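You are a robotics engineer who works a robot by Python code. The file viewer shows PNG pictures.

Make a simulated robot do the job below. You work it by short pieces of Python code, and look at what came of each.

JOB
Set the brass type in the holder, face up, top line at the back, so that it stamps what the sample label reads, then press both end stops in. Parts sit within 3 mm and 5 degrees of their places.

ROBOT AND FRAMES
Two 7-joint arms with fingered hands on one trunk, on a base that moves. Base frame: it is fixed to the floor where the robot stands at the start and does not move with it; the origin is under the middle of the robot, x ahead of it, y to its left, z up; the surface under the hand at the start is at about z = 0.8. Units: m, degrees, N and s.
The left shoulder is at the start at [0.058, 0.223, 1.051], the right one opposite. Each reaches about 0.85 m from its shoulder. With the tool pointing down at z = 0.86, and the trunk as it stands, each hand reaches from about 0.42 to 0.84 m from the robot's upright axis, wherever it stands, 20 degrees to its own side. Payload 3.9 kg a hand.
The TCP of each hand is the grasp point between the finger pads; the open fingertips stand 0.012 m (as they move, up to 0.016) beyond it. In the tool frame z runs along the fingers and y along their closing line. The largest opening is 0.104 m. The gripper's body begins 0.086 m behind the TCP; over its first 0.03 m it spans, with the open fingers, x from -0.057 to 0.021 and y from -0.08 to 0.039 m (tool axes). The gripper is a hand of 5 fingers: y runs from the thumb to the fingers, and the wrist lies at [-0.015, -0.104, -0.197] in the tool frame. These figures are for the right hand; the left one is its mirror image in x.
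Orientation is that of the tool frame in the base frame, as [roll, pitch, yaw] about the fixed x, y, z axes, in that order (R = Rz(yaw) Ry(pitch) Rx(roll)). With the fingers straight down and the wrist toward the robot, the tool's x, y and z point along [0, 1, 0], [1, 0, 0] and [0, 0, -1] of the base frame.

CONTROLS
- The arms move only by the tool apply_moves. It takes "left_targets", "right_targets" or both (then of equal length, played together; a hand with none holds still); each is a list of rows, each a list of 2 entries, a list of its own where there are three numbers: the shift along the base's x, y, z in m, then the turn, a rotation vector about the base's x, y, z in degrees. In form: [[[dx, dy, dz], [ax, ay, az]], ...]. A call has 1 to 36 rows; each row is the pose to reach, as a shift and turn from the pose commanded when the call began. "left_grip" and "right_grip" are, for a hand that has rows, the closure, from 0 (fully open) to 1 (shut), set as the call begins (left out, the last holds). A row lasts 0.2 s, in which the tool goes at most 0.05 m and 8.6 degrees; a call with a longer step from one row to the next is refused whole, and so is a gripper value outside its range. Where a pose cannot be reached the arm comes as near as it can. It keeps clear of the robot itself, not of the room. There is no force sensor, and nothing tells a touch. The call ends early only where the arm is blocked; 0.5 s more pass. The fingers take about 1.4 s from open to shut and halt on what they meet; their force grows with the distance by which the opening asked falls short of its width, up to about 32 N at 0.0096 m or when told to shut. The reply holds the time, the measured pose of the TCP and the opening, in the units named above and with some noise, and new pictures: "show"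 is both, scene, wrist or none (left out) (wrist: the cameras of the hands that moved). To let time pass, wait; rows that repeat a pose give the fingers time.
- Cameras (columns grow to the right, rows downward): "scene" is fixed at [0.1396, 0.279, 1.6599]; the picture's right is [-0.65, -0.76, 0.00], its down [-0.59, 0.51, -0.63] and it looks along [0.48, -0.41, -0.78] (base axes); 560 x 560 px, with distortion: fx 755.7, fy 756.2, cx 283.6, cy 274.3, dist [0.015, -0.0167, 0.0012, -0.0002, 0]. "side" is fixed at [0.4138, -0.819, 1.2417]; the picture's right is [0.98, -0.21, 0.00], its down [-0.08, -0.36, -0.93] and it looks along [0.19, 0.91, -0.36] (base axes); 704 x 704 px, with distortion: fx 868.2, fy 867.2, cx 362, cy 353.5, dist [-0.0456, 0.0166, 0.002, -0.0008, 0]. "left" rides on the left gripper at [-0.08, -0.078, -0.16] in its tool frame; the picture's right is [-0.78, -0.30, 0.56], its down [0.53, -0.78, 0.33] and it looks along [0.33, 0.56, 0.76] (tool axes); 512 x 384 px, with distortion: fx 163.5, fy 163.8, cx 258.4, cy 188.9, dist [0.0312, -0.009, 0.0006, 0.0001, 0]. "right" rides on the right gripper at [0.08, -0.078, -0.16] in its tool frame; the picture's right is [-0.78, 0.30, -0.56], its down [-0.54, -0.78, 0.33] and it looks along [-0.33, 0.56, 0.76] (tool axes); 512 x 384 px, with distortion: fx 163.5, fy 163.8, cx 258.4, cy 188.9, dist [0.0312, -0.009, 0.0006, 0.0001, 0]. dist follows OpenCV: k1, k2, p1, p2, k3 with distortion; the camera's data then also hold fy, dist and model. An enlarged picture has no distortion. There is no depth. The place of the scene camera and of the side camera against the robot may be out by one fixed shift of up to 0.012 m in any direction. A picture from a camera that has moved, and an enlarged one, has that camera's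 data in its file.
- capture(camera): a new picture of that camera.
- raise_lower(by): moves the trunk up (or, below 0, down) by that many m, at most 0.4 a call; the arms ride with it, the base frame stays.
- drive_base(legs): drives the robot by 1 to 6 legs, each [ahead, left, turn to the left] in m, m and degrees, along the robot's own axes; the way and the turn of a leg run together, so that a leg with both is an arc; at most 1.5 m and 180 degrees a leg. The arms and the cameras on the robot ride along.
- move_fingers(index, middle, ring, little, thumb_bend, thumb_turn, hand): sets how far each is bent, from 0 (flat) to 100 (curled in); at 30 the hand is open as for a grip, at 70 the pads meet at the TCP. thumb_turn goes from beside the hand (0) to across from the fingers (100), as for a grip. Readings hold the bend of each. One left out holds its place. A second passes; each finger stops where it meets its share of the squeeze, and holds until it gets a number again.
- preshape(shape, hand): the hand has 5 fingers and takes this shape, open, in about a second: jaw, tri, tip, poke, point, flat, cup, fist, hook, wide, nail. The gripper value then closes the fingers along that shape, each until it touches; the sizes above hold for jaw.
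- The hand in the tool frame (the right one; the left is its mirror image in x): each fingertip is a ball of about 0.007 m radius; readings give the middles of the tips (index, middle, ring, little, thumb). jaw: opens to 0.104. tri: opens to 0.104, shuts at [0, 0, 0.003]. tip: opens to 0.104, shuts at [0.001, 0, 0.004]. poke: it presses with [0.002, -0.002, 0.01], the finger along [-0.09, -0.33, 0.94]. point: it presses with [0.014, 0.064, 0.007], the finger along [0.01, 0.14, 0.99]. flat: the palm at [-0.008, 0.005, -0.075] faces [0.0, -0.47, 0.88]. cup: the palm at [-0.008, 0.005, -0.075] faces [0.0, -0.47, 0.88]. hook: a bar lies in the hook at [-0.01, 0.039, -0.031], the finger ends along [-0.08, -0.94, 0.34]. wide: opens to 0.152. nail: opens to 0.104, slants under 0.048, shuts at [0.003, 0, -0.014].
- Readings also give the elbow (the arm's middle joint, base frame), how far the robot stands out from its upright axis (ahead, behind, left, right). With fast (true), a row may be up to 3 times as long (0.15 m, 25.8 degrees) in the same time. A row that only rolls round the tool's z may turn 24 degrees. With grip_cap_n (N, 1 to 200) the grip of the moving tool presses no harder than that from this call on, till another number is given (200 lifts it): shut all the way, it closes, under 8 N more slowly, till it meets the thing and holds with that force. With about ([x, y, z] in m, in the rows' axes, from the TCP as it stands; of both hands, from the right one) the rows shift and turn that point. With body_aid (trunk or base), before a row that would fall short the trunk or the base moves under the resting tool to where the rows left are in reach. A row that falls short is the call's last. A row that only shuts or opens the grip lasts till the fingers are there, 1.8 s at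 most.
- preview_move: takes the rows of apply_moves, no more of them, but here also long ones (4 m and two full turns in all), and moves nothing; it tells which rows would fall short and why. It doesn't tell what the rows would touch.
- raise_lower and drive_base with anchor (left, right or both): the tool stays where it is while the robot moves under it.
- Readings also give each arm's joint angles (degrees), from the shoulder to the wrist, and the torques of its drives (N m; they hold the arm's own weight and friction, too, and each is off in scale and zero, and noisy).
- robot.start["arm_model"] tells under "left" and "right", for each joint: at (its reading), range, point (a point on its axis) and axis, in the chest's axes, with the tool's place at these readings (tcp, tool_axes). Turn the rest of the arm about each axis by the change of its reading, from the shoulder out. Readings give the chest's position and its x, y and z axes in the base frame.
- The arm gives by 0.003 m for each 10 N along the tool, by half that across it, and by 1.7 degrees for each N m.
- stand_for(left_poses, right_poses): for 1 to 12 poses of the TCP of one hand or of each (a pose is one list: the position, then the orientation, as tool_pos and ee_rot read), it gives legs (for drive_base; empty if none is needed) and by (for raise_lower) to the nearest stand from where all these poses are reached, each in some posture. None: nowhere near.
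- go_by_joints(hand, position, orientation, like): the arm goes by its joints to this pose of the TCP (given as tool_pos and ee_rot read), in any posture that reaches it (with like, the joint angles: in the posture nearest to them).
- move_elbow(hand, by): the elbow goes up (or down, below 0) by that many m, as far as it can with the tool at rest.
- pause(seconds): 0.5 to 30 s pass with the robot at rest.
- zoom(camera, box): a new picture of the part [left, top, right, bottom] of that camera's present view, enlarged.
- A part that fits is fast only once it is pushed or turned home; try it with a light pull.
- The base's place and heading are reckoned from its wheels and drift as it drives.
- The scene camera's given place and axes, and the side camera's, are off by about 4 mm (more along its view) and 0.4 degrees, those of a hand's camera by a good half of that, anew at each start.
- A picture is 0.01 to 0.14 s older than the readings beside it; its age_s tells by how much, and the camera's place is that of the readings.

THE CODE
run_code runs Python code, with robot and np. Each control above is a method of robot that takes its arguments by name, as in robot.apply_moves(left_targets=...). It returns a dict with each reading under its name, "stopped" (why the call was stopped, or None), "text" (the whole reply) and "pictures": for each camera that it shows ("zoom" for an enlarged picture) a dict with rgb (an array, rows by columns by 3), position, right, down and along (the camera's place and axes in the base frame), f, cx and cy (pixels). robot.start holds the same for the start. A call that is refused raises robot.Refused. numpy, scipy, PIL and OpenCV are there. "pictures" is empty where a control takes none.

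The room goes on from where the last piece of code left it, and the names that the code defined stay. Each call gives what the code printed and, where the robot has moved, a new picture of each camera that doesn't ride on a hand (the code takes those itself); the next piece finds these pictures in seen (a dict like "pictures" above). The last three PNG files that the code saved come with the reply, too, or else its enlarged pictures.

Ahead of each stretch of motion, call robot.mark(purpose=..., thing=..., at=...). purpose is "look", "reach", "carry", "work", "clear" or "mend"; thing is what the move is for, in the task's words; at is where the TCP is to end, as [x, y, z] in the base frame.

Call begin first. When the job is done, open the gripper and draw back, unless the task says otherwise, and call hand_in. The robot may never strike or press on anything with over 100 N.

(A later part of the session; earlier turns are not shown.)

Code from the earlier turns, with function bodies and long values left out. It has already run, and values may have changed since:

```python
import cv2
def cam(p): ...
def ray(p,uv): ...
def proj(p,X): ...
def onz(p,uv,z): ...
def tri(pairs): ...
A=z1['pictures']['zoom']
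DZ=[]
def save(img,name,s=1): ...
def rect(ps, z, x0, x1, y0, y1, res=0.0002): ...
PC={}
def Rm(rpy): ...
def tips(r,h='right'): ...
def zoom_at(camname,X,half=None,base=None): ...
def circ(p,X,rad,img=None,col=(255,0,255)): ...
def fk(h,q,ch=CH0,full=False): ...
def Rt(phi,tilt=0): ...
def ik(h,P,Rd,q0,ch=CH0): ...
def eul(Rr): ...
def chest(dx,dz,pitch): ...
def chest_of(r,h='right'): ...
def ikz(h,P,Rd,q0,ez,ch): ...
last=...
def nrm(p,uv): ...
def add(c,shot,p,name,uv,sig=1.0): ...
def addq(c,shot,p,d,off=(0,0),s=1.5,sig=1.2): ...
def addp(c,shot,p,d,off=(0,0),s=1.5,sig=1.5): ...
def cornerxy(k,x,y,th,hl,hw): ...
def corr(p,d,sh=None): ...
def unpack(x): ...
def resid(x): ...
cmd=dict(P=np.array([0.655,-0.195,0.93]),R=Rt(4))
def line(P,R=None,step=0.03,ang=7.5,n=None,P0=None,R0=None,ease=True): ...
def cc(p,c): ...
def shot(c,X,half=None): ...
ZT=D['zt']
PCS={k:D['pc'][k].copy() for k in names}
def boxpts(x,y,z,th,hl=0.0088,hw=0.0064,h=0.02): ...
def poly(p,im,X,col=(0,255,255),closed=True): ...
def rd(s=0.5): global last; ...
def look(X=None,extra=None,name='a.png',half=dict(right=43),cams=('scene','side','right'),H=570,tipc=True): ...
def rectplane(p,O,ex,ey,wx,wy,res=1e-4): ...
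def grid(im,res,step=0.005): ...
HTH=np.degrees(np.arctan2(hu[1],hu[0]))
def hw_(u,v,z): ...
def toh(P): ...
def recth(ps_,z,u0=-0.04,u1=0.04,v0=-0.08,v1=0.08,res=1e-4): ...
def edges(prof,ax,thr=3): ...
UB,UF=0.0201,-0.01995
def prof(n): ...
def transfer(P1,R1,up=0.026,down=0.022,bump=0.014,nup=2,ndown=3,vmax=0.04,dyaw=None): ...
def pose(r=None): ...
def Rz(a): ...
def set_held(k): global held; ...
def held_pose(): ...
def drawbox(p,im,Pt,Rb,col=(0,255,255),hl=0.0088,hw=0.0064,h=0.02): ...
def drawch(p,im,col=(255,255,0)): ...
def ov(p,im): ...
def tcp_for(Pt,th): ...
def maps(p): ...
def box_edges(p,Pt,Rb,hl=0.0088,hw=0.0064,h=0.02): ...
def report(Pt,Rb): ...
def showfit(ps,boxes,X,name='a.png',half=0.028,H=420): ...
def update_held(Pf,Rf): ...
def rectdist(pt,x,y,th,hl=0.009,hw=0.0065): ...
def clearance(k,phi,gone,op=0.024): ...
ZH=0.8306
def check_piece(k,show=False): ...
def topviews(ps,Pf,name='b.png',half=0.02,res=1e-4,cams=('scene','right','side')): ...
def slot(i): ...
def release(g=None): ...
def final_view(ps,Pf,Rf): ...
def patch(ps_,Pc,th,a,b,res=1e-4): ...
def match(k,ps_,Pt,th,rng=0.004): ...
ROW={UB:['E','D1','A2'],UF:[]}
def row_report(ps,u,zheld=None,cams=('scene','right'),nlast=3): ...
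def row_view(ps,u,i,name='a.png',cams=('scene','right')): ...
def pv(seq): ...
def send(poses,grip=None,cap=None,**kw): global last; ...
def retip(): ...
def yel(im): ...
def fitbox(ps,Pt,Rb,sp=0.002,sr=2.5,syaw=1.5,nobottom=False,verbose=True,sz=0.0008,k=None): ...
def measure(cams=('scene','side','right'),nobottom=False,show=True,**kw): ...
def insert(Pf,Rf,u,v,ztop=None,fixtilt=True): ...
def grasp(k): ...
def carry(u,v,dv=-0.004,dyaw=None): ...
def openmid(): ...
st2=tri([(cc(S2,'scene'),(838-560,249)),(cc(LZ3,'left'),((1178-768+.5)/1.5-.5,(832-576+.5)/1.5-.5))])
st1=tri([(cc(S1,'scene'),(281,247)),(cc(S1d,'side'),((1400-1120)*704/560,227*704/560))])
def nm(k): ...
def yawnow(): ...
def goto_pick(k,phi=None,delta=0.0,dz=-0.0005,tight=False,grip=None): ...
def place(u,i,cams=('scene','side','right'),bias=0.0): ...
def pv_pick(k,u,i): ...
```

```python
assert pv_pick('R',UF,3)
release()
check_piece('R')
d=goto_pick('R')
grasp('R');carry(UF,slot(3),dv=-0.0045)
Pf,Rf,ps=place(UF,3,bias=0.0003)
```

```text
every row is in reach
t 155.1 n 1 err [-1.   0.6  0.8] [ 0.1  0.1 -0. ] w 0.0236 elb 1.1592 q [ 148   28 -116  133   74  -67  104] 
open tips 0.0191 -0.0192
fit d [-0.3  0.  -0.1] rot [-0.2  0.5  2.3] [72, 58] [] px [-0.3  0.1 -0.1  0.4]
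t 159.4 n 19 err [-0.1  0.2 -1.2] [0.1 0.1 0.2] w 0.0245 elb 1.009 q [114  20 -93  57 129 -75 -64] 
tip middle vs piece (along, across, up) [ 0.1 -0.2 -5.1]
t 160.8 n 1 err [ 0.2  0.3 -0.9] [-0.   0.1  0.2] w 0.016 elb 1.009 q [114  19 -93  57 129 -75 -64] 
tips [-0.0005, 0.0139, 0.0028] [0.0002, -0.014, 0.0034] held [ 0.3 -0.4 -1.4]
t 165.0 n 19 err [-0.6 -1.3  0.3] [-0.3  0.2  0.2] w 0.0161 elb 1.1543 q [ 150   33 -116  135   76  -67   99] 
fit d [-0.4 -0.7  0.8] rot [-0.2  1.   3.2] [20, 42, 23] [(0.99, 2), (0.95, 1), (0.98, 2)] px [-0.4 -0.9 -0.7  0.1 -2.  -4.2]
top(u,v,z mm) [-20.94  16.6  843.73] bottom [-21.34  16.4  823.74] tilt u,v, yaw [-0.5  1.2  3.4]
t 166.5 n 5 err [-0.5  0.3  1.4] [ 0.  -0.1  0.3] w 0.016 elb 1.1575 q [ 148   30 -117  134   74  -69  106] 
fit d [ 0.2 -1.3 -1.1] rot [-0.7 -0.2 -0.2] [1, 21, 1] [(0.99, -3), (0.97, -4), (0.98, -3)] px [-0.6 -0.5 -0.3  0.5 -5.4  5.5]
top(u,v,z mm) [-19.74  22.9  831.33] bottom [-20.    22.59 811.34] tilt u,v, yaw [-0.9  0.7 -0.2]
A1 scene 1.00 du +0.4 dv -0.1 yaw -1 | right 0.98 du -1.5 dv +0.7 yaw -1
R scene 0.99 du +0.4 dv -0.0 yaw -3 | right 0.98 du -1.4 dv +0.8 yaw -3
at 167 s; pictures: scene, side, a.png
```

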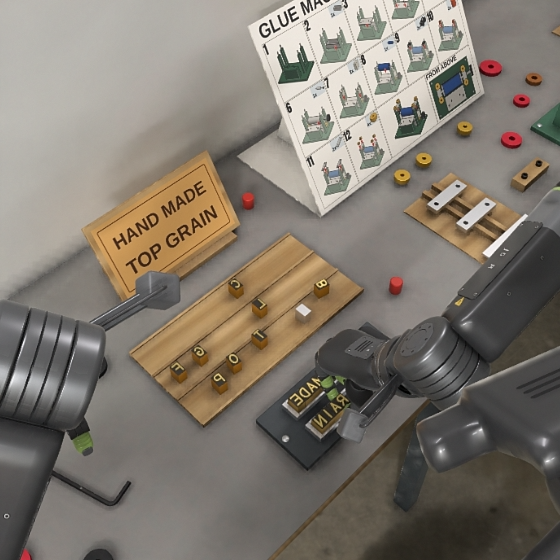

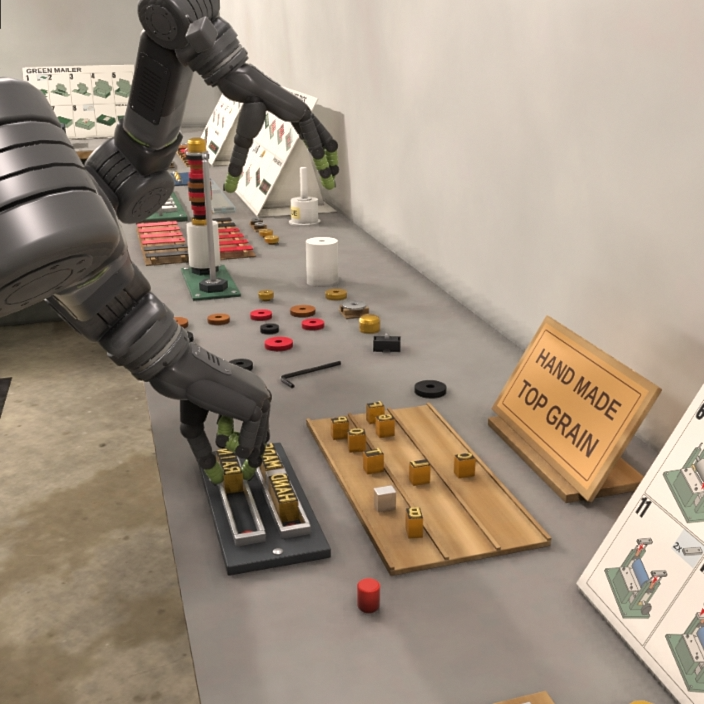

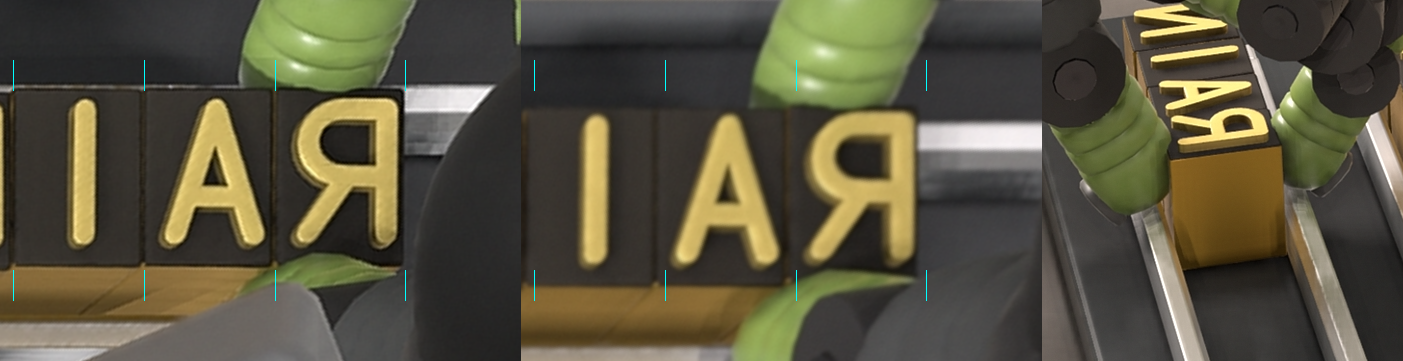

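```python
release()
check_piece('G')
d=goto_pick('G')
grasp('G');carry(UF,slot(4))
Pf,Rf,ps=place(UF,4,bias=0.0001)
```

```text
t 167.9 n 1 err [-0.4  0.8  1.6] [ 0.1 -0.1  0.3] w 0.0219 elb 1.1575 q [ 148   30 -117  134   74  -69  106] 
open tips 0.0177 -0.0191
fit d [-0.1  0.  -0.1] rot [-0.2  0.4  0.6] [72, 68] [] px [-0.3  0.1 -0.   0.3]
t 171.4 n 13 err [ 0.5  0.3 -0. ] [ 0.2  0.2 -0.1] w 0.0226 elb 1.1139 q [ 136   12 -116   90   81  -60   79] 
tip middle vs piece (along, across, up) [ 1.4  0.1 -4.3]
t 172.8 n 1 err [ 0.4  0.3 -0. ] [ 0.2  0.2 -0.1] w 0.014 elb 1.1139 q [ 136   12 -116   90   81  -60   79] 
tips [0.0011, 0.0129, 0.0044] [-0.0001, -0.015, 0.0028] held [-0.3 -1.1 -0.5]
t 176.4 n 13 err [ 0.9 -0.6  0.8] [ 0.2  0.2 -0. ] w 0.0119 elb 1.1518 q [ 150   36 -117  135   75  -67   98] 
fit d [-1.6 -0.6 -0.7] rot [ 0.3  0.8 -2.6] [23, 48, 37] [(0.99, -2), (0.92, -4), (0.98, -4)] px [-0.5 -0.3 -0.5  0.5  1.  -2.6]
top(u,v,z mm) [-19.9    4.74 842.71] bottom [-20.17   4.86 822.71] tilt u,v, yaw [ 0.3  0.8 -2.7]
t 177.7 n 5 err [-0.4 -0.9  0.8] [-0.   0.2 -0.3] w 0.0117 elb 1.1456 q [ 148   35 -118  135   72  -66   97] 
fit d [1.  1.  0.1] rot [-0.7  0.4  1.1] [5, 24, 7] [(0.99, 0), (0.97, -3), (0.96, 0)] px [-0.5 -0.4 -0.3  0.2 -2.8 -1.5]
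top(u,v,z mm) [-19.61  10.29 831.36] bottom [-20.03  10.1  811.37] tilt u,v, yaw [-0.5  1.2  0.8]
R scene 0.99 du +0.6 dv -0.1 yaw -3 | right 0.98 du +0.4 dv +0.5 yaw -3
G scene 0.99 du +0.6 dv +0.3 yaw +0 | right 0.96 du +0.3 dv +0.9 yaw +0
at 178 s; pictures: scene, side, a.png
```

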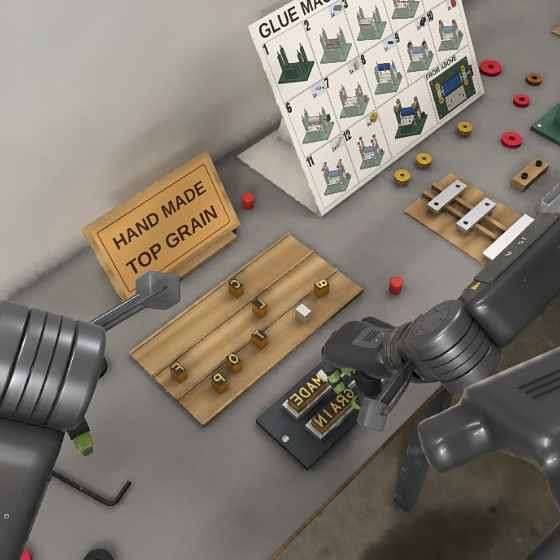

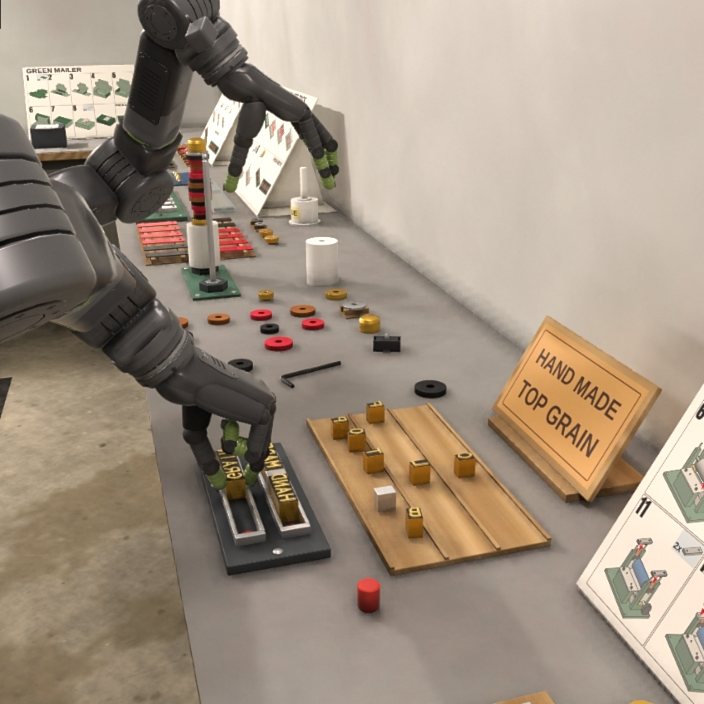

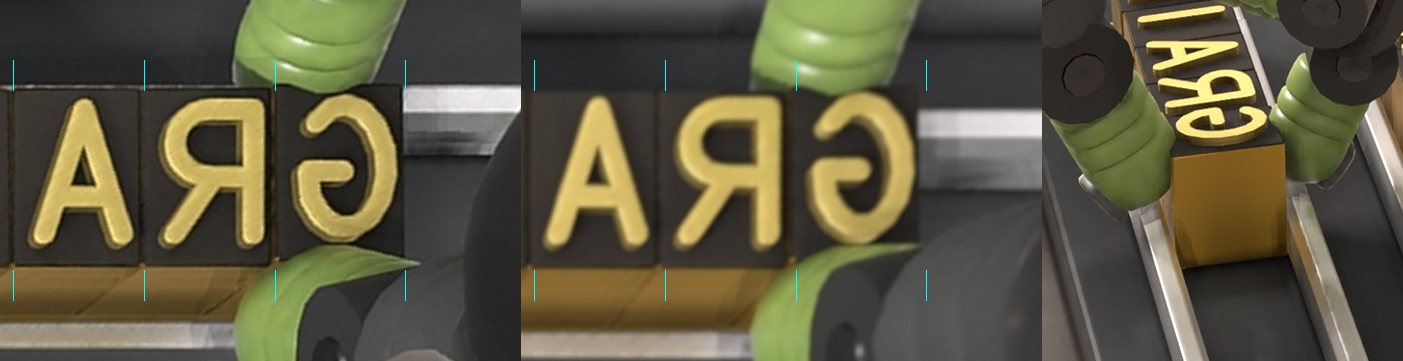

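```python
Ac=cc(A,'scene');D0=cc(DZ[0],'side')
for j,uv in enumerate([(354,513),(371,551),(266,564),(248,525)]):
    print(tri([(Ac,proj(A,np.r_[PC['S1']['W'][j],0.831])[0]),(D0,uv)]))
zs=np.mean([tri([(Ac,proj(A,np.r_[PC['S1']['W'][j],0.831])[0]),(D0,uv)])[0][2] for j,uv in enumerate([(354,513),(371,551),(266,564),(248,525)])])
S2xy=onz(Ac,proj(A,np.r_[PC['S2']['xy'],0.831])[0],zs)[0];print(zs,S2xy,PCS['S2'])
PCS['S2'][:2]=S2xy[:2];dzs=zs-ZT
release()
d=goto_pick('S2',dz=dzs-0.0003)
grasp('S2');held['p'][2]+=-dzs
k='S2';Pg,Rg=tcp_for(hw_(UF,slot(5)-0.004,ZH+dzs+0.012),HTH)
robot.mark(purpose='carry',thing=nm(k),at=[float(a) for a in Pg-[0,0,0.012]])
send(transfer(Pg,Rg,down=0.016));retip()
Pt,Rb=held_pose();report(Pt,Rb)
ps={c:shot(c,Pt-[0,0,0.008],43 if c=='right' else None) for c in('scene','side','right')}
topviews(ps,Pt,half=0.016,res=8e-5);showfit({'side':ps['side']},[(Pt,Rb)],Pt-[0,0,0.008])
```

```text
(array([ 0.595 , -0.0898,  0.825 ]), [0.0002596642103451842, 0.00025966421034492247])
(array([ 0.5952, -0.1024,  0.8249]), [4.621619080642548e-05, 4.621619080652829e-05])
(array([ 0.5775, -0.1031,  0.825 ]), [0.00027269640384163223, 0.00027269640384192166])
(array([ 0.577 , -0.0904,  0.8254]), [0.0001084062308216546, 0.00010840623082175012])
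0.8250590181583182 [ 0.5896 -0.1331  0.8251] [ 0.5889 -0.1324  4.6363]
t 179.3 n 1 err [-0.6 -0.6  0.9] [ 0.1  0.2 -0.3] w 0.0243 elb 1.1456 q [ 148   35 -118  135   72  -66   97] 
open tips 0.0194 -0.019
t 181.9 n 11 err [0.8 1.7 0.6] [ 0.1  0.3 -0. ] w 0.0208 elb 1.1147 q [ 141   37 -122  111   75  -57   75] 
tip middle vs piece (along, across, up) [ 0.6  1.8 -4.9]
t 183.3 n 1 err [1.3 1.7 0.6] [ 0.1  0.3 -0. ] w 0.0143 elb 1.1118 q [ 141   37 -122  110   75  -57   75] 
tips [0.0013, 0.0127, 0.004] [-0.0002, -0.015, 0.0027] held [-1.6 -1.2 -1.3]
t 185.9 n 11 err [ 0.2 -0.7  0. ] [-0.   0.1  0.1] w 0.014 elb 1.1326 q [ 148   39 -115  136   74  -69   95] 
top(u,v,z mm) [-19.79  -7.96 840.96] bottom [-19.72  -8.   820.96] tilt u,v, yaw [-0.1 -0.2  0.1]
at 186 s; pictures: scene, side, b.png, a.png
```

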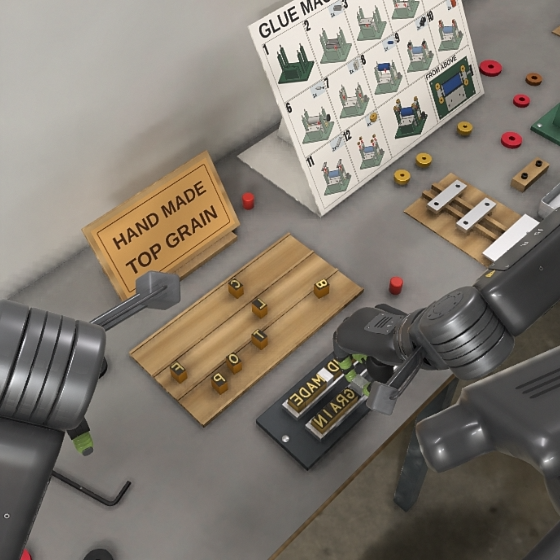

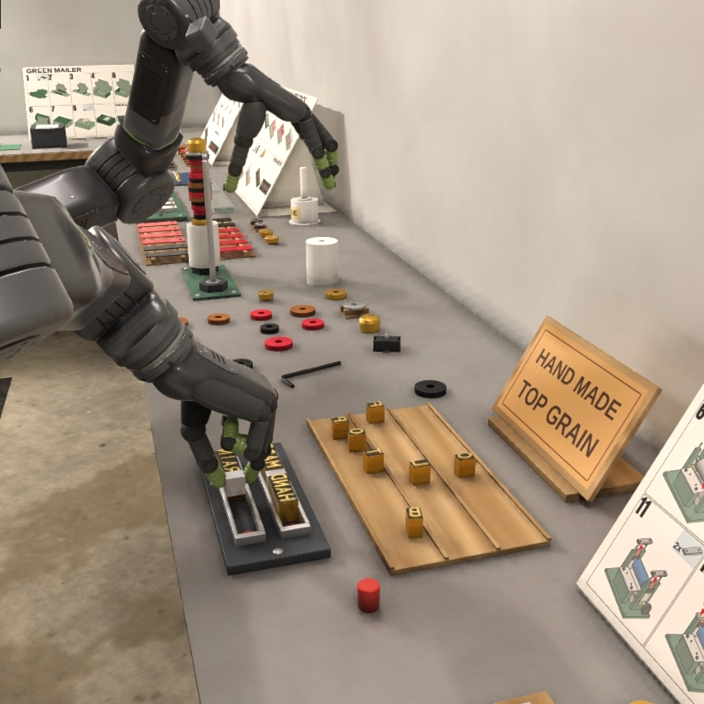

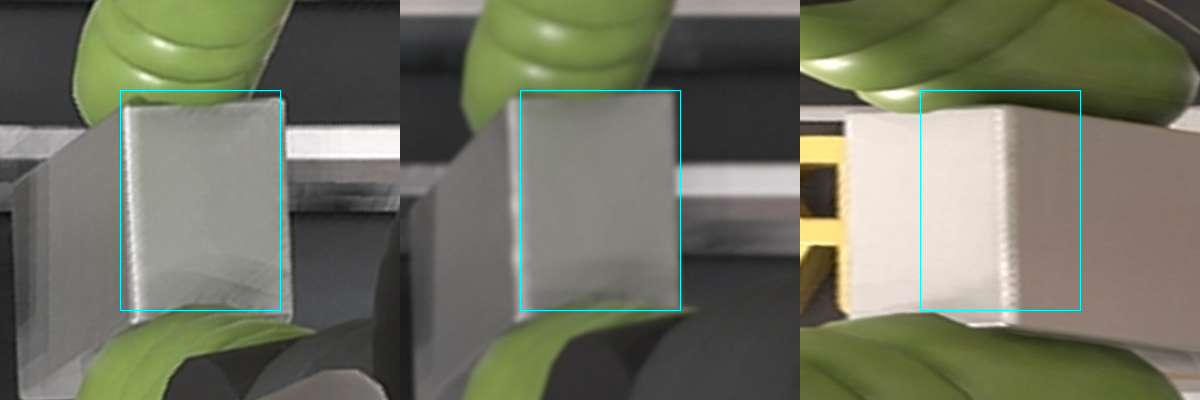

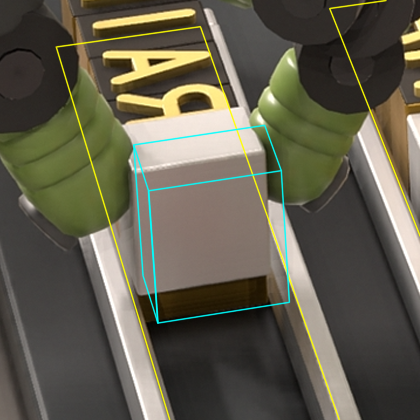

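```python
Pf=hw_(-0.0216,-0.0072,0.8436);Rf=Rz(HTH+2.0)
update_held(Pf,Rf)
insert(Pf,Rf,UF,slot(5)+0.0001,ztop=0.8310)
ROW[UF].append('S2')
Pt,Rb=held_pose();report(Pt,Rb)
ps={c:shot(c,Pt-[0,0,0.008],43 if c=='right' else None) for c in('scene','side','right')}
row_report(ps,UF,cams=('scene',),nlast=2);row_view(ps,UF,5)
```

```text
t 187.2 n 5 err [ 0.1 -0.3  0.5] [-0.1 -0.   0.2] w 0.0135 elb 1.1337 q [ 146   37 -116  136   72  -70   99] 
top(u,v,z mm) [-19.99  -3.13 831.5 ] bottom [-19.95  -3.17 811.5 ] tilt u,v, yaw [-0.1 -0.1  0.1]
G scene 0.99 du +0.1 dv +0.1 yaw +0
at 187 s; pictures: scene, side, a.png
```

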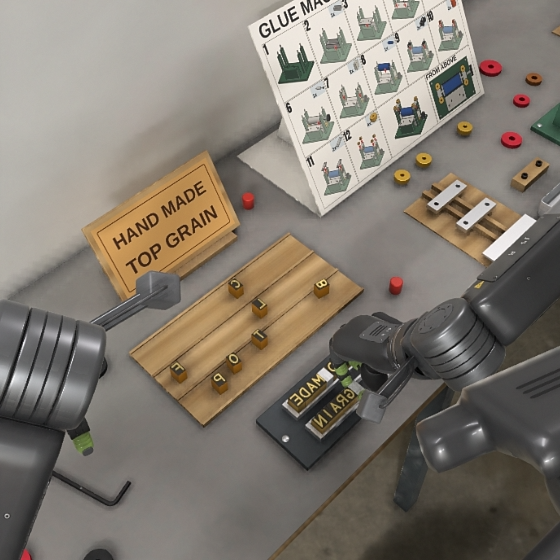

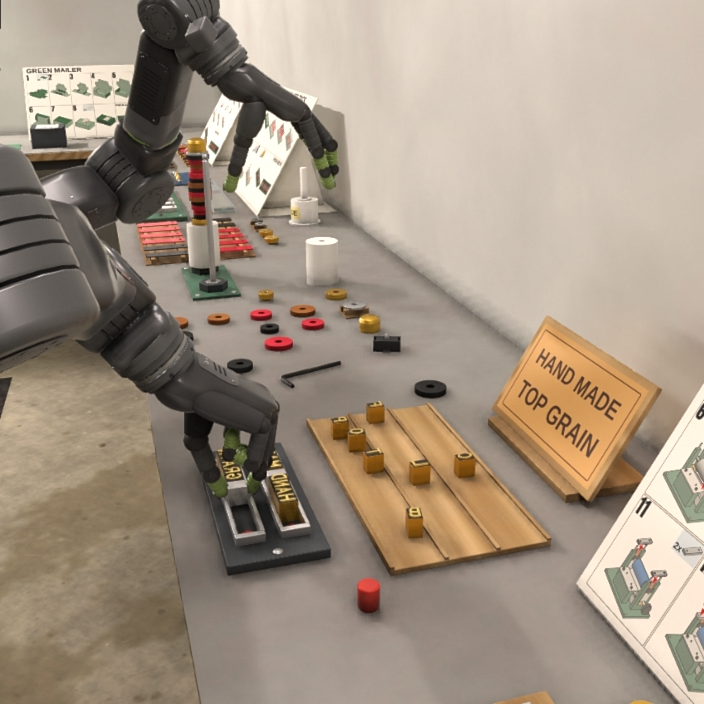

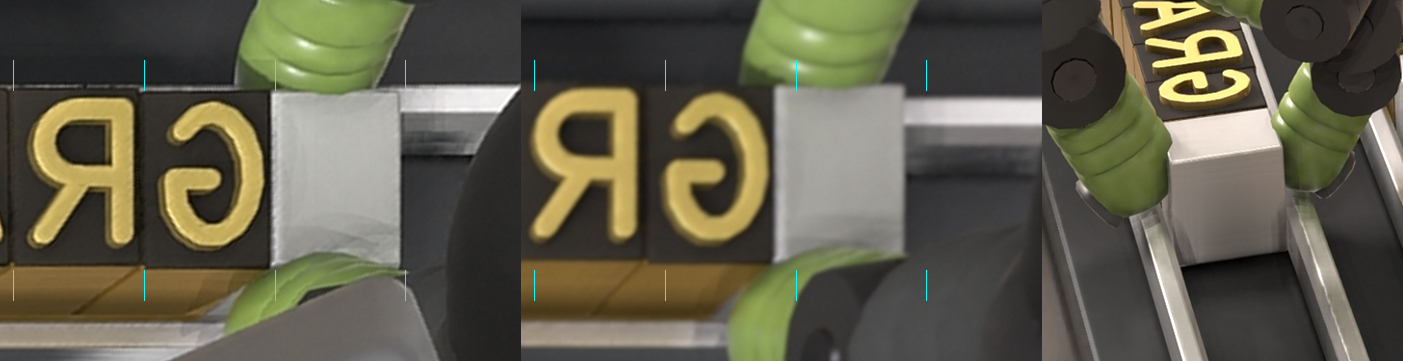

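```python
release()
Pt=hw_(UF,slot(5),ZH)
ps={c:shot(c,Pt-[0,0,0.008],43 if c=='right' else None) for c in('scene','side','right')}
row_view(ps,UF,5,name='b.png')
check_piece('P')
d=goto_pick('P',dz=0.0)
grasp('P');carry(UF,slot(6))
Pf,Rf,ps=place(UF,6,bias=0.0001)
```

```text
t 188.7 n 1 err [ 0.7 -0.   0.4] [-0.   0.1  0.2] w 0.0223 elb 1.1313 q [ 146   37 -116  136   72  -70   99] 
open tips 0.0184 -0.019
fit d [-0.2  0.2  0. ] rot [0.  0.3 0.4] [72, 55] [] px [-0.4 -0.3 -0.4  0.3]
t 192.2 n 12 err [ 0.3 -0.4  0.7] [-0.   0.1  0. ] w 0.0224 elb 1.1252 q [ 136   12 -114  100   77  -66   92] 
tip middle vs piece (along, across, up) [ 0.3  0.3 -2.6]
t 193.6 n 1 err [ 0.1 -0.4  0.6] [-0.   0.1  0. ] w 0.0152 elb 1.121 q [ 136   12 -114  100   77  -66   92] 
tips [0.0003, 0.0128, 0.0041] [0.0001, -0.0146, 0.0022] held [ 0.4 -0.4  0.6]
t 197.3 n 12 err [-0.  -0.2  1.6] [-0.2  0.3 -0.2] w 0.0159 elb 1.1246 q [ 147   42 -115  136   74  -70   92] 
fit d [-1.  -0.7 -0.3] rot [-0.3  0.   0.4] [15, 42, 26] [(0.99, 1), (0.81, 1), (0.99, 1)] px [-0.7 -0.7 -0.6  0.4 -2.4  1.3]
top(u,v,z mm) [-20.98 -21.04 843.93] bottom [-21.07 -21.23 823.93] tilt u,v, yaw [-0.5  0.3  0.2]
t 198.5 n 5 err [-0.9  0.1  2.7] [-0.2  0.3 -0.2] w 0.0159 elb 1.1218 q [ 145   41 -116  136   72  -70   94] 
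fit d [ 1.  -0.5 -0.7] rot [-0.3  0.4  0.6] [13, 23, 13] [(1.0, 1), (0.97, 0), (0.98, 1)] px [-0.5 -0.3 -0.2  0.4 -0.7  0.4]
top(u,v,z mm) [-19.82 -16.46 831.74] bottom [-20.07 -16.75 811.75] tilt u,v, yaw [-0.8  0.7  0.8]
P scene 1.00 du +0.4 dv -0.3 yaw +1 | right 0.98 du +0.1 dv -0.2 yaw +1
at 199 s; pictures: scene, side, b.png, a.png
```

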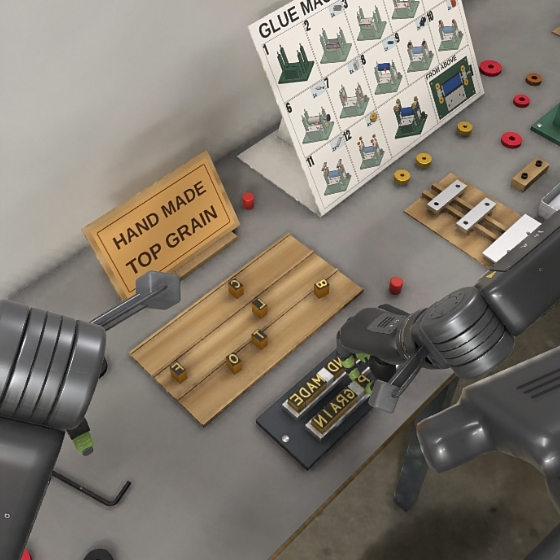

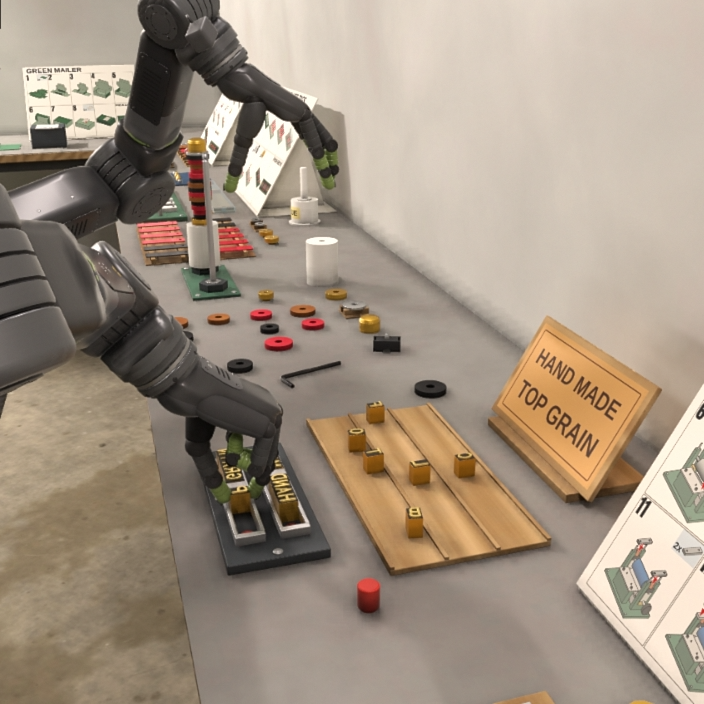

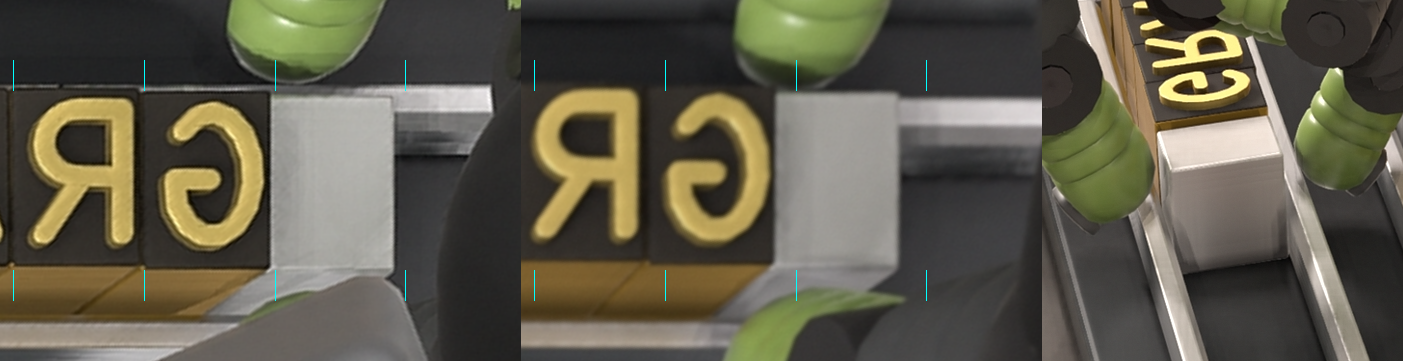

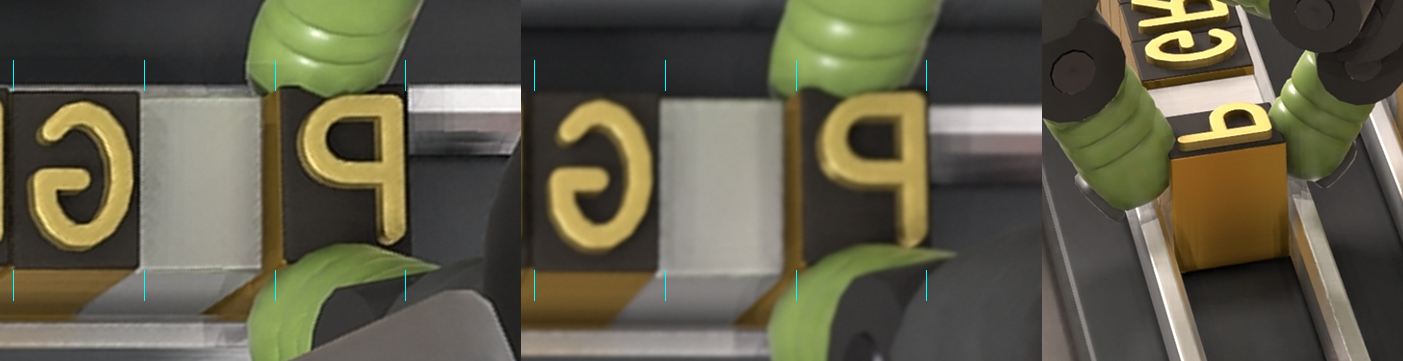

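```python
release()
Po,Ro=check_piece('O')
assert np.linalg.norm(Po[:2]-PCS['O'][:2])<0.001
d=goto_pick('O')
grasp('O');carry(UF,slot(7))
Pf,Rf,ps=place(UF,7,bias=0.0002)
```

```text
t 200.1 n 1 err [ 1.2 -0.1  1. ] [-0.2  0.3 -0.2] w 0.0222 elb 1.1218 q [ 145   41 -116  136   72  -70   94] 
open tips 0.0178 -0.0192
fit d [-0.2  0.1  0. ] rot [0.1 0.3 0.9] [72, 60] [] px [-0.3 -0.2 -0.3  0.1]
t 203.7 n 12 err [0.4 0.6 0.2] [0.  0.1 0. ] w 0.0223 elb 1.1194 q [ 137   16 -114  101   77  -68   93] 
tip middle vs piece (along, across, up) [ 0.3  0.5 -4.2]
t 205.1 n 1 err [0.7 0.2 1.5] [0.  0.1 0. ] w 0.0122 elb 1.1206 q [ 137   16 -114  101   77  -68   93] 
tips [0.0008, 0.0132, 0.004] [0.0001, -0.0151, 0.0031] held [-0.2 -1.4  1. ]
t 208.5 n 12 err [0.4 0.1 0.9] [-0.2  0.2  0.1] w 0.0121 elb 1.1213 q [ 147   45 -115  137   74  -70   89] 
fit d [-0.6 -0.6  0.9] rot [-0.5  0.2  0.7] [28, 44, 37] [(0.99, 1), (0.98, -1), (0.97, 0)] px [-0.8 -1.4 -1.2  0.3 -3.8 -7.9]
top(u,v,z mm) [-20.19 -33.83 844.37] bottom [-20.33 -34.08 824.37] tilt u,v, yaw [-0.7  0.4  0.8]
t 209.8 n 5 err [-0.5 -0.1  1.5] [-0.2  0.1  0.1] w 0.0121 elb 1.1179 q [ 147   44 -117  137   72  -69   92] 
fit d [ 0.6 -0.4 -0.4] rot [0.3 0.1 0.1] [14, 22, 12] [(0.99, 0), (0.98, -2), (0.98, -1)] px [-0.3 -0.5 -0.3  0.4 -5.6 -3.8]
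top(u,v,z mm) [-20.04 -29.53 831.47] bottom [-20.16 -29.66 811.47] tilt u,v, yaw [-0.4  0.3  0.9]
P scene 1.00 du +0.4 dv +0.1 yaw +0 | right 0.99 du +0.7 dv +1.3 yaw +0
O scene 0.99 du +0.1 dv -0.4 yaw +1 | right 0.98 du +0.1 dv +1.1 yaw +0
at 210 s; pictures: scene, side, a.png
```

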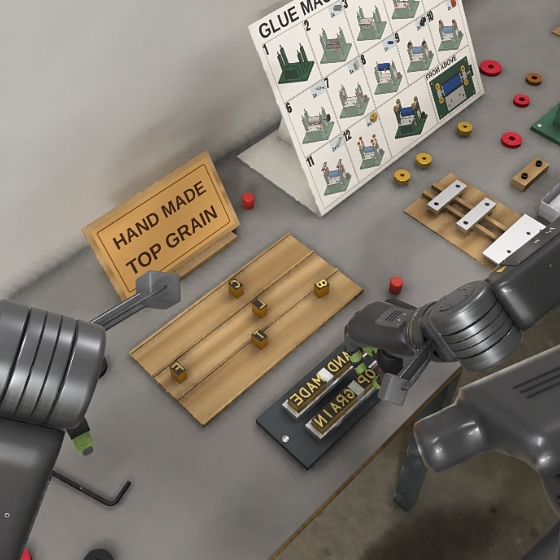

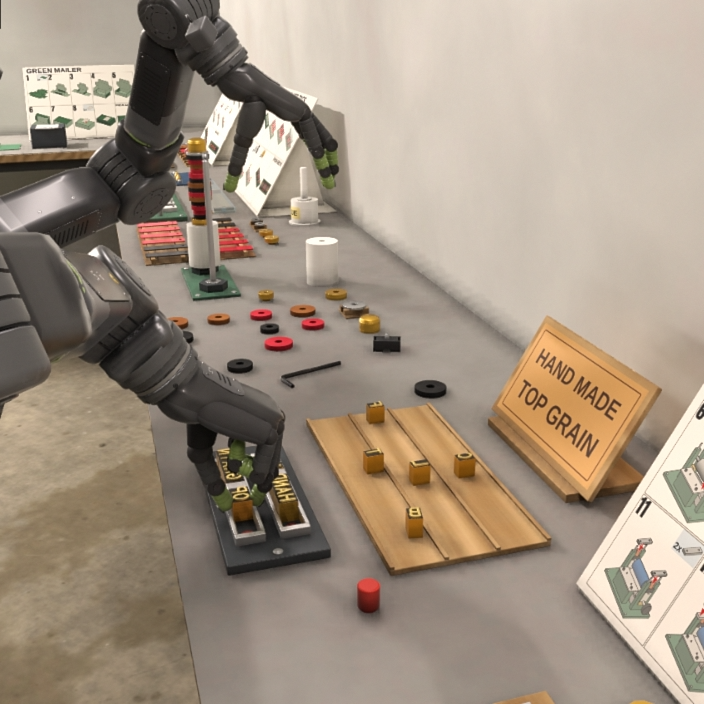

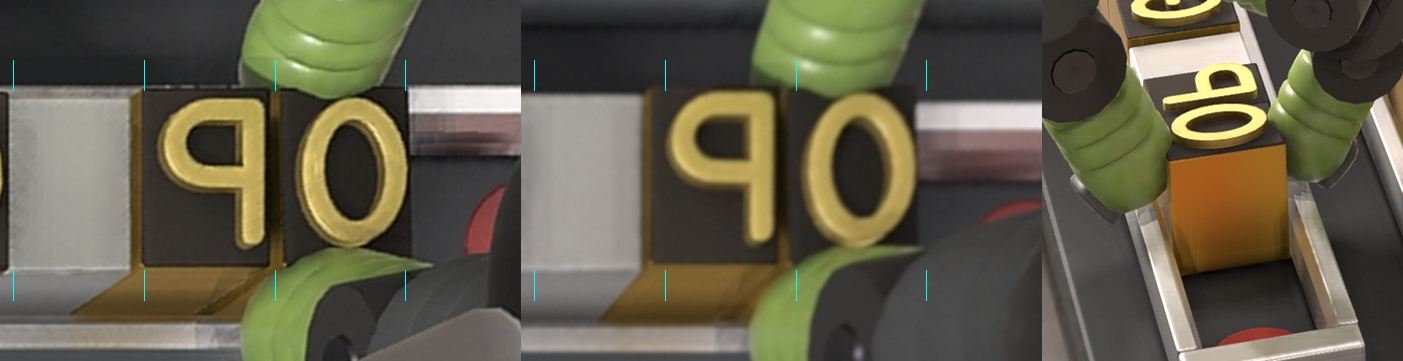

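```python
release()
Po,Ro=check_piece('T')
assert np.linalg.norm(Po[:2]-PCS['T'][:2])<0.001
d=goto_pick('T')
grasp('T');carry(UF,slot(8))
Pf,Rf,ps=place(UF,8,bias=0.0004)
```

```text
t 211.2 n 1 err [-0.4 -1.6 -0.9] [-0.2  0.2  0.1] w 0.0229 elb 1.1174 q [ 147   44 -117  137   72  -69   92] 
open tips 0.0197 -0.0203
fit d [-0.1 -0.3 -0. ] rot [-0.2  0.4  0.5] [72, 72] [] px [-0.3  0.  -0.1  0.3]
t 214.3 n 12 err [-0.7  1.1  0.5] [-0.2 -0.  -0.2] w 0.0231 elb 1.1071 q [ 136   27 -115  105   74  -60   78] 
tip middle vs piece (along, across, up) [-0.6  0.7 -3.4]
t 215.6 n 1 err [-0.6  1.   0.5] [-0.2 -0.  -0.2] w 0.0136 elb 1.1071 q [ 136   27 -115  105   74  -60   78] 
tips [0.0006, 0.0118, 0.0039] [-0.0001, -0.0158, 0.0024] held [-1.1  0.2 -0. ]
t 218.5 n 12 err [-0.4 -1.1 -0.3] [-0.2 -0.   0.1] w 0.0129 elb 1.1141 q [ 149   48 -116  137   74  -70   87] 
fit d [-0.4  1.6 -0.3] rot [-0.9 -0.7  0.8] [31, 46, 33] [(0.99, 1), (0.88, 1), (0.98, 0)] px [-0.5 -0.4 -0.7  0.2 -0.1 -4.3]
top(u,v,z mm) [-20.65 -45.8  841.99] bottom [-20.42 -46.13 822.  ] tilt u,v, yaw [-0.9 -0.6  0.9]
t 219.9 n 5 err [0.7 0.6 0.2] [-0.2  0.1  0.1] w 0.011 elb 1.1112 q [ 147   47 -117  138   72  -69   89] 
fit d [-0.4 -1.7 -0.2] rot [ 2.1  2.  -1.5] [12, 26, 13] [(0.99, -1), (0.98, -5), (0.99, -2)] px [-0.4 -0.4 -0.4  0.3  0.2 -2.9]
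top(u,v,z mm) [-19.62 -42.52 831.57] bottom [-20.06 -42.05 811.58] tilt u,v, yaw [ 1.3  1.3 -0.6]
O scene 1.00 du -0.1 dv -0.2 yaw +0 | right 0.99 du +0.2 dv +0.1 yaw +0
T scene 0.99 du +0.5 dv -0.0 yaw -1 | right 0.99 du +0.9 dv +0.2 yaw -1
at 220 s; pictures: scene, side, a.png
```

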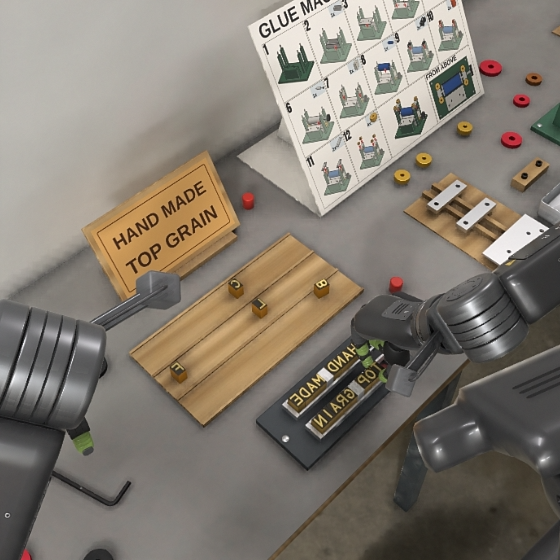

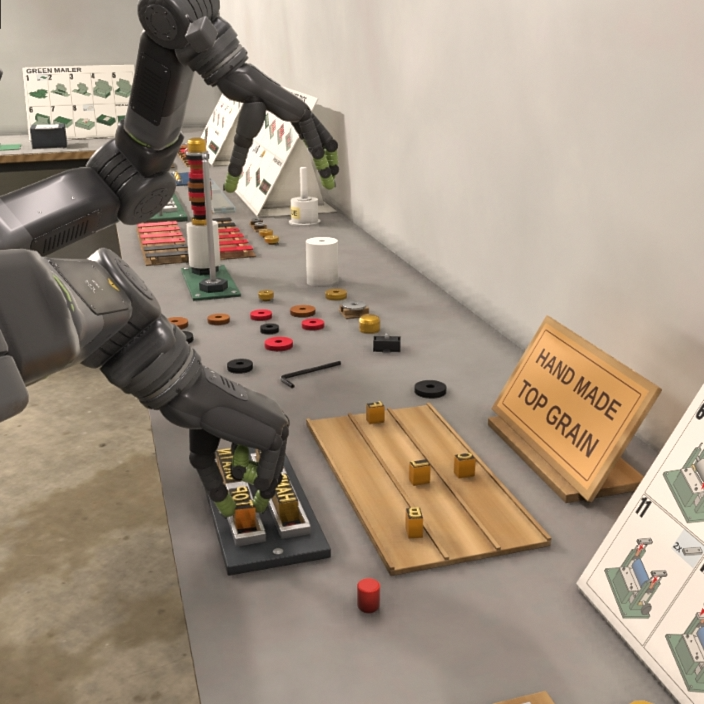

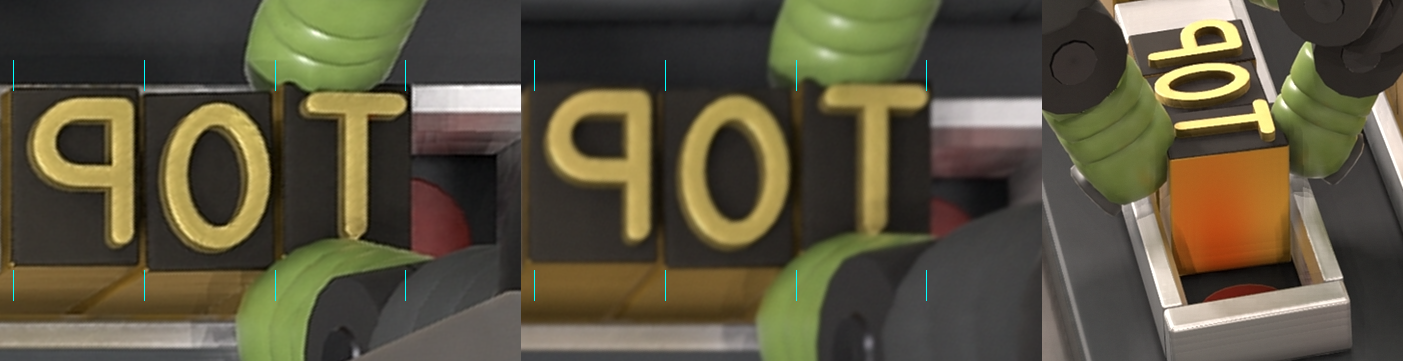

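```python
ST=[st1[0].copy(),st2[0].copy()]
VS=-0.0594
def drawcyl(p,im,Pt,Rb=np.eye(3),r=0.00885,h=0.02,col=(0,255,255)):
    t=np.linspace(0,2*np.pi,40);c=np.c_[r*np.cos(t),r*np.sin(t),0*t]
    poly(p,im,Pt+c@Rb.T,col);poly(p,im,Pt+(c-[0,0,h])@Rb.T,(0,255,0));return im
def cylview(Pt,Rb=np.eye(3),name='a.png',H=420,half=0.028,cams=('scene','side','right')):
    ps={c:shot(c,Pt-[0,0,0.008],43 if c=='right' else None) for c in cams};ims=[];X=Pt-[0,0,0.008]
    for c,p in ps.items():
        u=proj(p,X)[0];hp_=half*p['f']/((X-p['position'])@p['along']);s=H/(2*hp_)
        im=cv2.warpAffine(p['rgb'],np.array([[s,0,H/2-s*u[0]],[0,s,H/2-s*u[1]]]),(H,H),flags=cv2.INTER_CUBIC)
        q=dict(p);q['f']=p['f']*s;q['cx']=s*(p['cx']-u[0])+H/2;q['cy']=s*(p['cy']-u[1])+H/2;q.pop('fy',None)
        drawcyl(q,im,Pt,Rb);ims.append(im)
    save(np.hstack(ims),name);return ps
cylview(ST[0],name='b.png',cams=('scene','side'))
assert 'every row' in pv([(cmd['P']+[0,0,0.03],5),(ST[0]+[0,0,0.03],5),(ST[0]-[0,0,0.002],5),(ST[0]+[0,0,0.04],5),(hw_(UB,VS,ZH),5)])
release()
P=ST[0]+[0,0,-0.0008]-Rz(HTH)[:,0]*openmid()
robot.mark(purpose='reach',thing='end stop',at=[float(v) for v in P])
send(transfer(P,Rt(HTH),up=0.02,down=0.024,ndown=3,bump=0.012))
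print(np.round((tips(last)[[0,4]].mean(0)-ST[0])*1e3,1))
ps=cylview(ST[0])
```

```text
every row is in reach
t 221.5 n 1 err [0.9 0.6 0.4] [-0.2 -0.   0.1] w 0.0242 elb 1.1112 q [ 147   47 -117  138   72  -69   89] 
open tips 0.0195 -0.0202
t 224.3 n 12 err [-0.2 -1.1  0.1] [-0.1 -0.  -0.1] w 0.0237 elb 1.0555 q [ 146   64 -124  121   74  -60   56] 
[-1.1 -1.  -4.3]
at 224 s; pictures: scene, side, b.png, a.png
```

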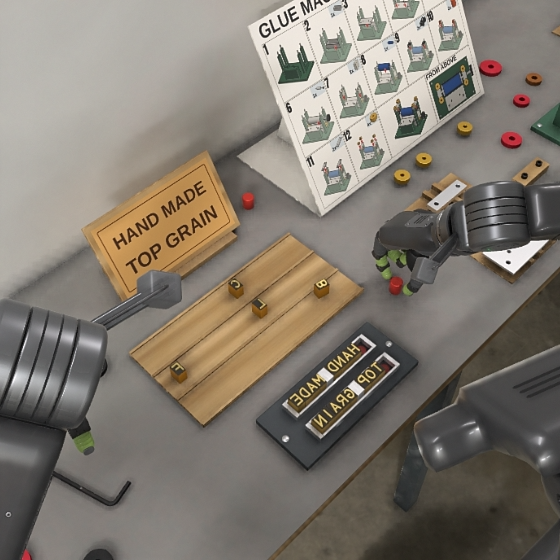

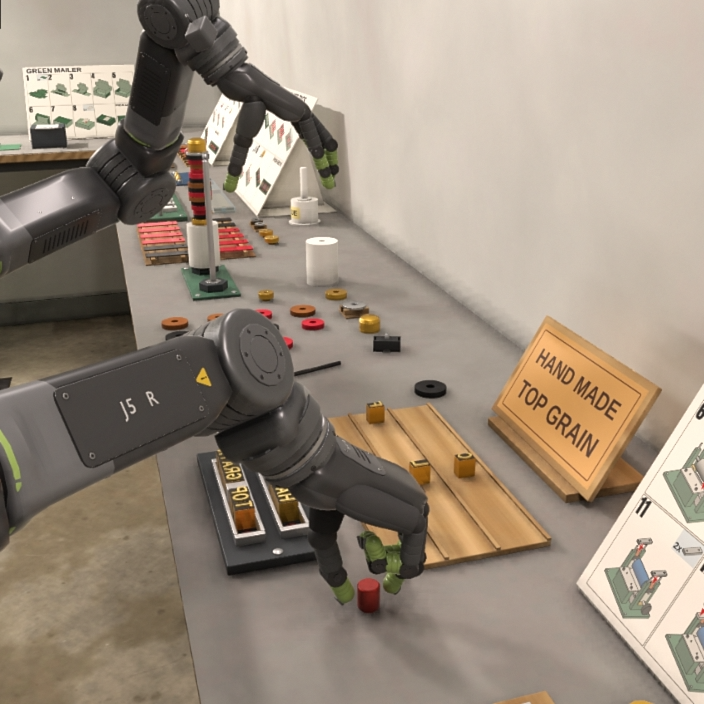

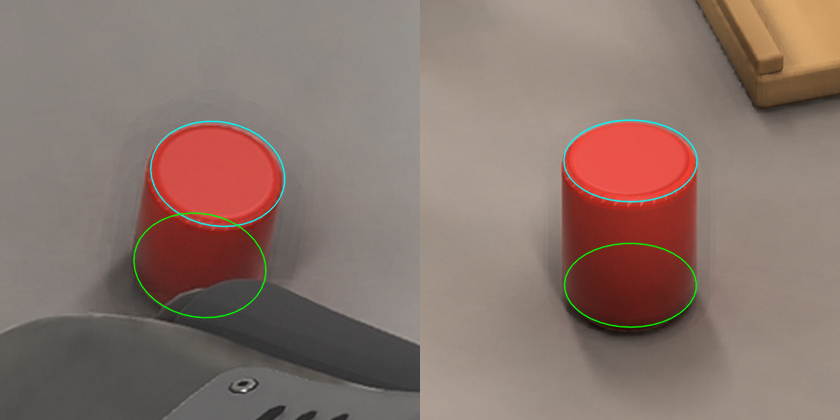

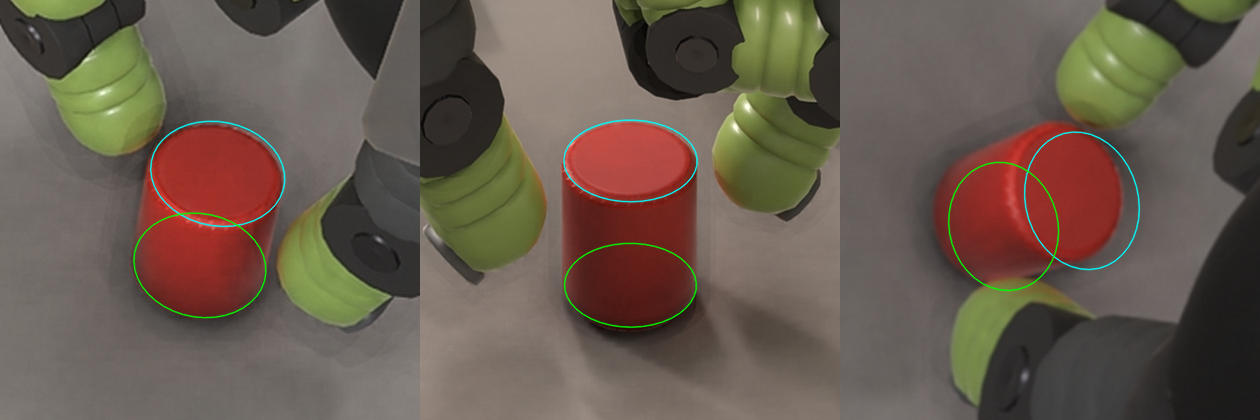

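```python
def holder_shots(c='scene'):
    return [shot(c,hw_(0,v,ZH-0.005)) for v in(0.045,0,-0.045)]
def full_report(name='c.png'):
    hs=holder_shots()
    for u in(UB,UF):
        o=[]
        for i,k in enumerate(ROW[u]):
            if k[0]=='S': continue
            s,d,P=match(k,hs,hw_(u,slot(i),ZH),HTH,rng=0.003);h=toh(P)
            o.append('%s(%.2f %+.1f %+.1f %+d)'%(k,s,(h[0]-u)*1e3,(h[1]-slot(i))*1e3,d))
        print(' '.join(o))
    save(recth(hs,ZH,res=1.25e-4),name);return hs
hs=full_report()
send(line(cmd['P']+[0.0005,0.0013,0],n=2))
r=send([(cmd['P'],cmd['R'])],grip=1.0,cap=8);print(r['right_fingertips'][0],r['right_fingertips'][4])
P,Rr=pose();held=dict(k='stop',p=Rr.T@(ST[0]-P),R=Rr.T@Rz(HTH));print(held['p']*1e3);retip()
assert 0.0095<r['right_width']<0.021
Pg,Rg=tcp_for(hw_(UB,VS-0.0012,ZH+0.0135),HTH)
robot.mark(purpose='carry',thing='end stop',at=[float(a) for a in Pg-[0,0,0.0125]])
send(transfer(Pg,Rg,up=0.036,down=0.014,bump=0.008));retip()
Pt,Rb=held_pose();report(Pt,Rb)
ps=cylview(Pt,Rb)
```

```text
E(0.99 +0.3 +0.0 +0) D1(0.99 -0.1 -0.2 +1) A2(0.99 +0.4 -0.1 +1) M(0.98 +0.5 -0.2 +0) D2(0.99 +0.5 +0.3 +1) N1(1.00 -0.1 +0.1 +0) A3(0.99 +0.3 +0.2 +0) H(1.00 -0.1 +0.1 -2)
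N2(1.00 -0.0 +0.0 +0) I(1.00 +0.6 +0.2 -1) A1(1.00 +0.5 +0.0 +0) R(0.99 +0.7 -0.1 -2) G(0.99 +0.0 +0.1 +0) P(1.00 +0.4 +0.0 +0) O(1.00 -0.2 -0.2 +1) T(1.00 +0.2 -0.4 -1)
t 224.9 n 2 err [-0.3 -0.1  0.9] [-0.1 -0.  -0.1] w 0.0237 elb 1.0534 q [ 146   64 -124  121   74  -60   56] 
t 226.3 n 1 err [-0.4  0.   0.9] [-0.1 -0.  -0.1] w 0.0139 elb 1.0534 q [ 146   64 -124  121   74  -60   56] 
[0.001, 0.0142, 0.0039] [-0.0002, -0.0136, 0.0032]
[-1.2942 -0.5738  0.1191]
t 229.0 n 11 err [ 1.  -1.1  1.9] [-0.2 -0.   0. ] w 0.0139 elb 1.1077 q [ 147   48 -118  130   74  -66   80] 
top(u,v,z mm) [ 20.91 -61.74 845.99] bottom [ 20.91 -61.78 825.99] tilt u,v, yaw [-0.1  0.  -0. ]
at 229 s; pictures: scene, side, c.png, a.png
```

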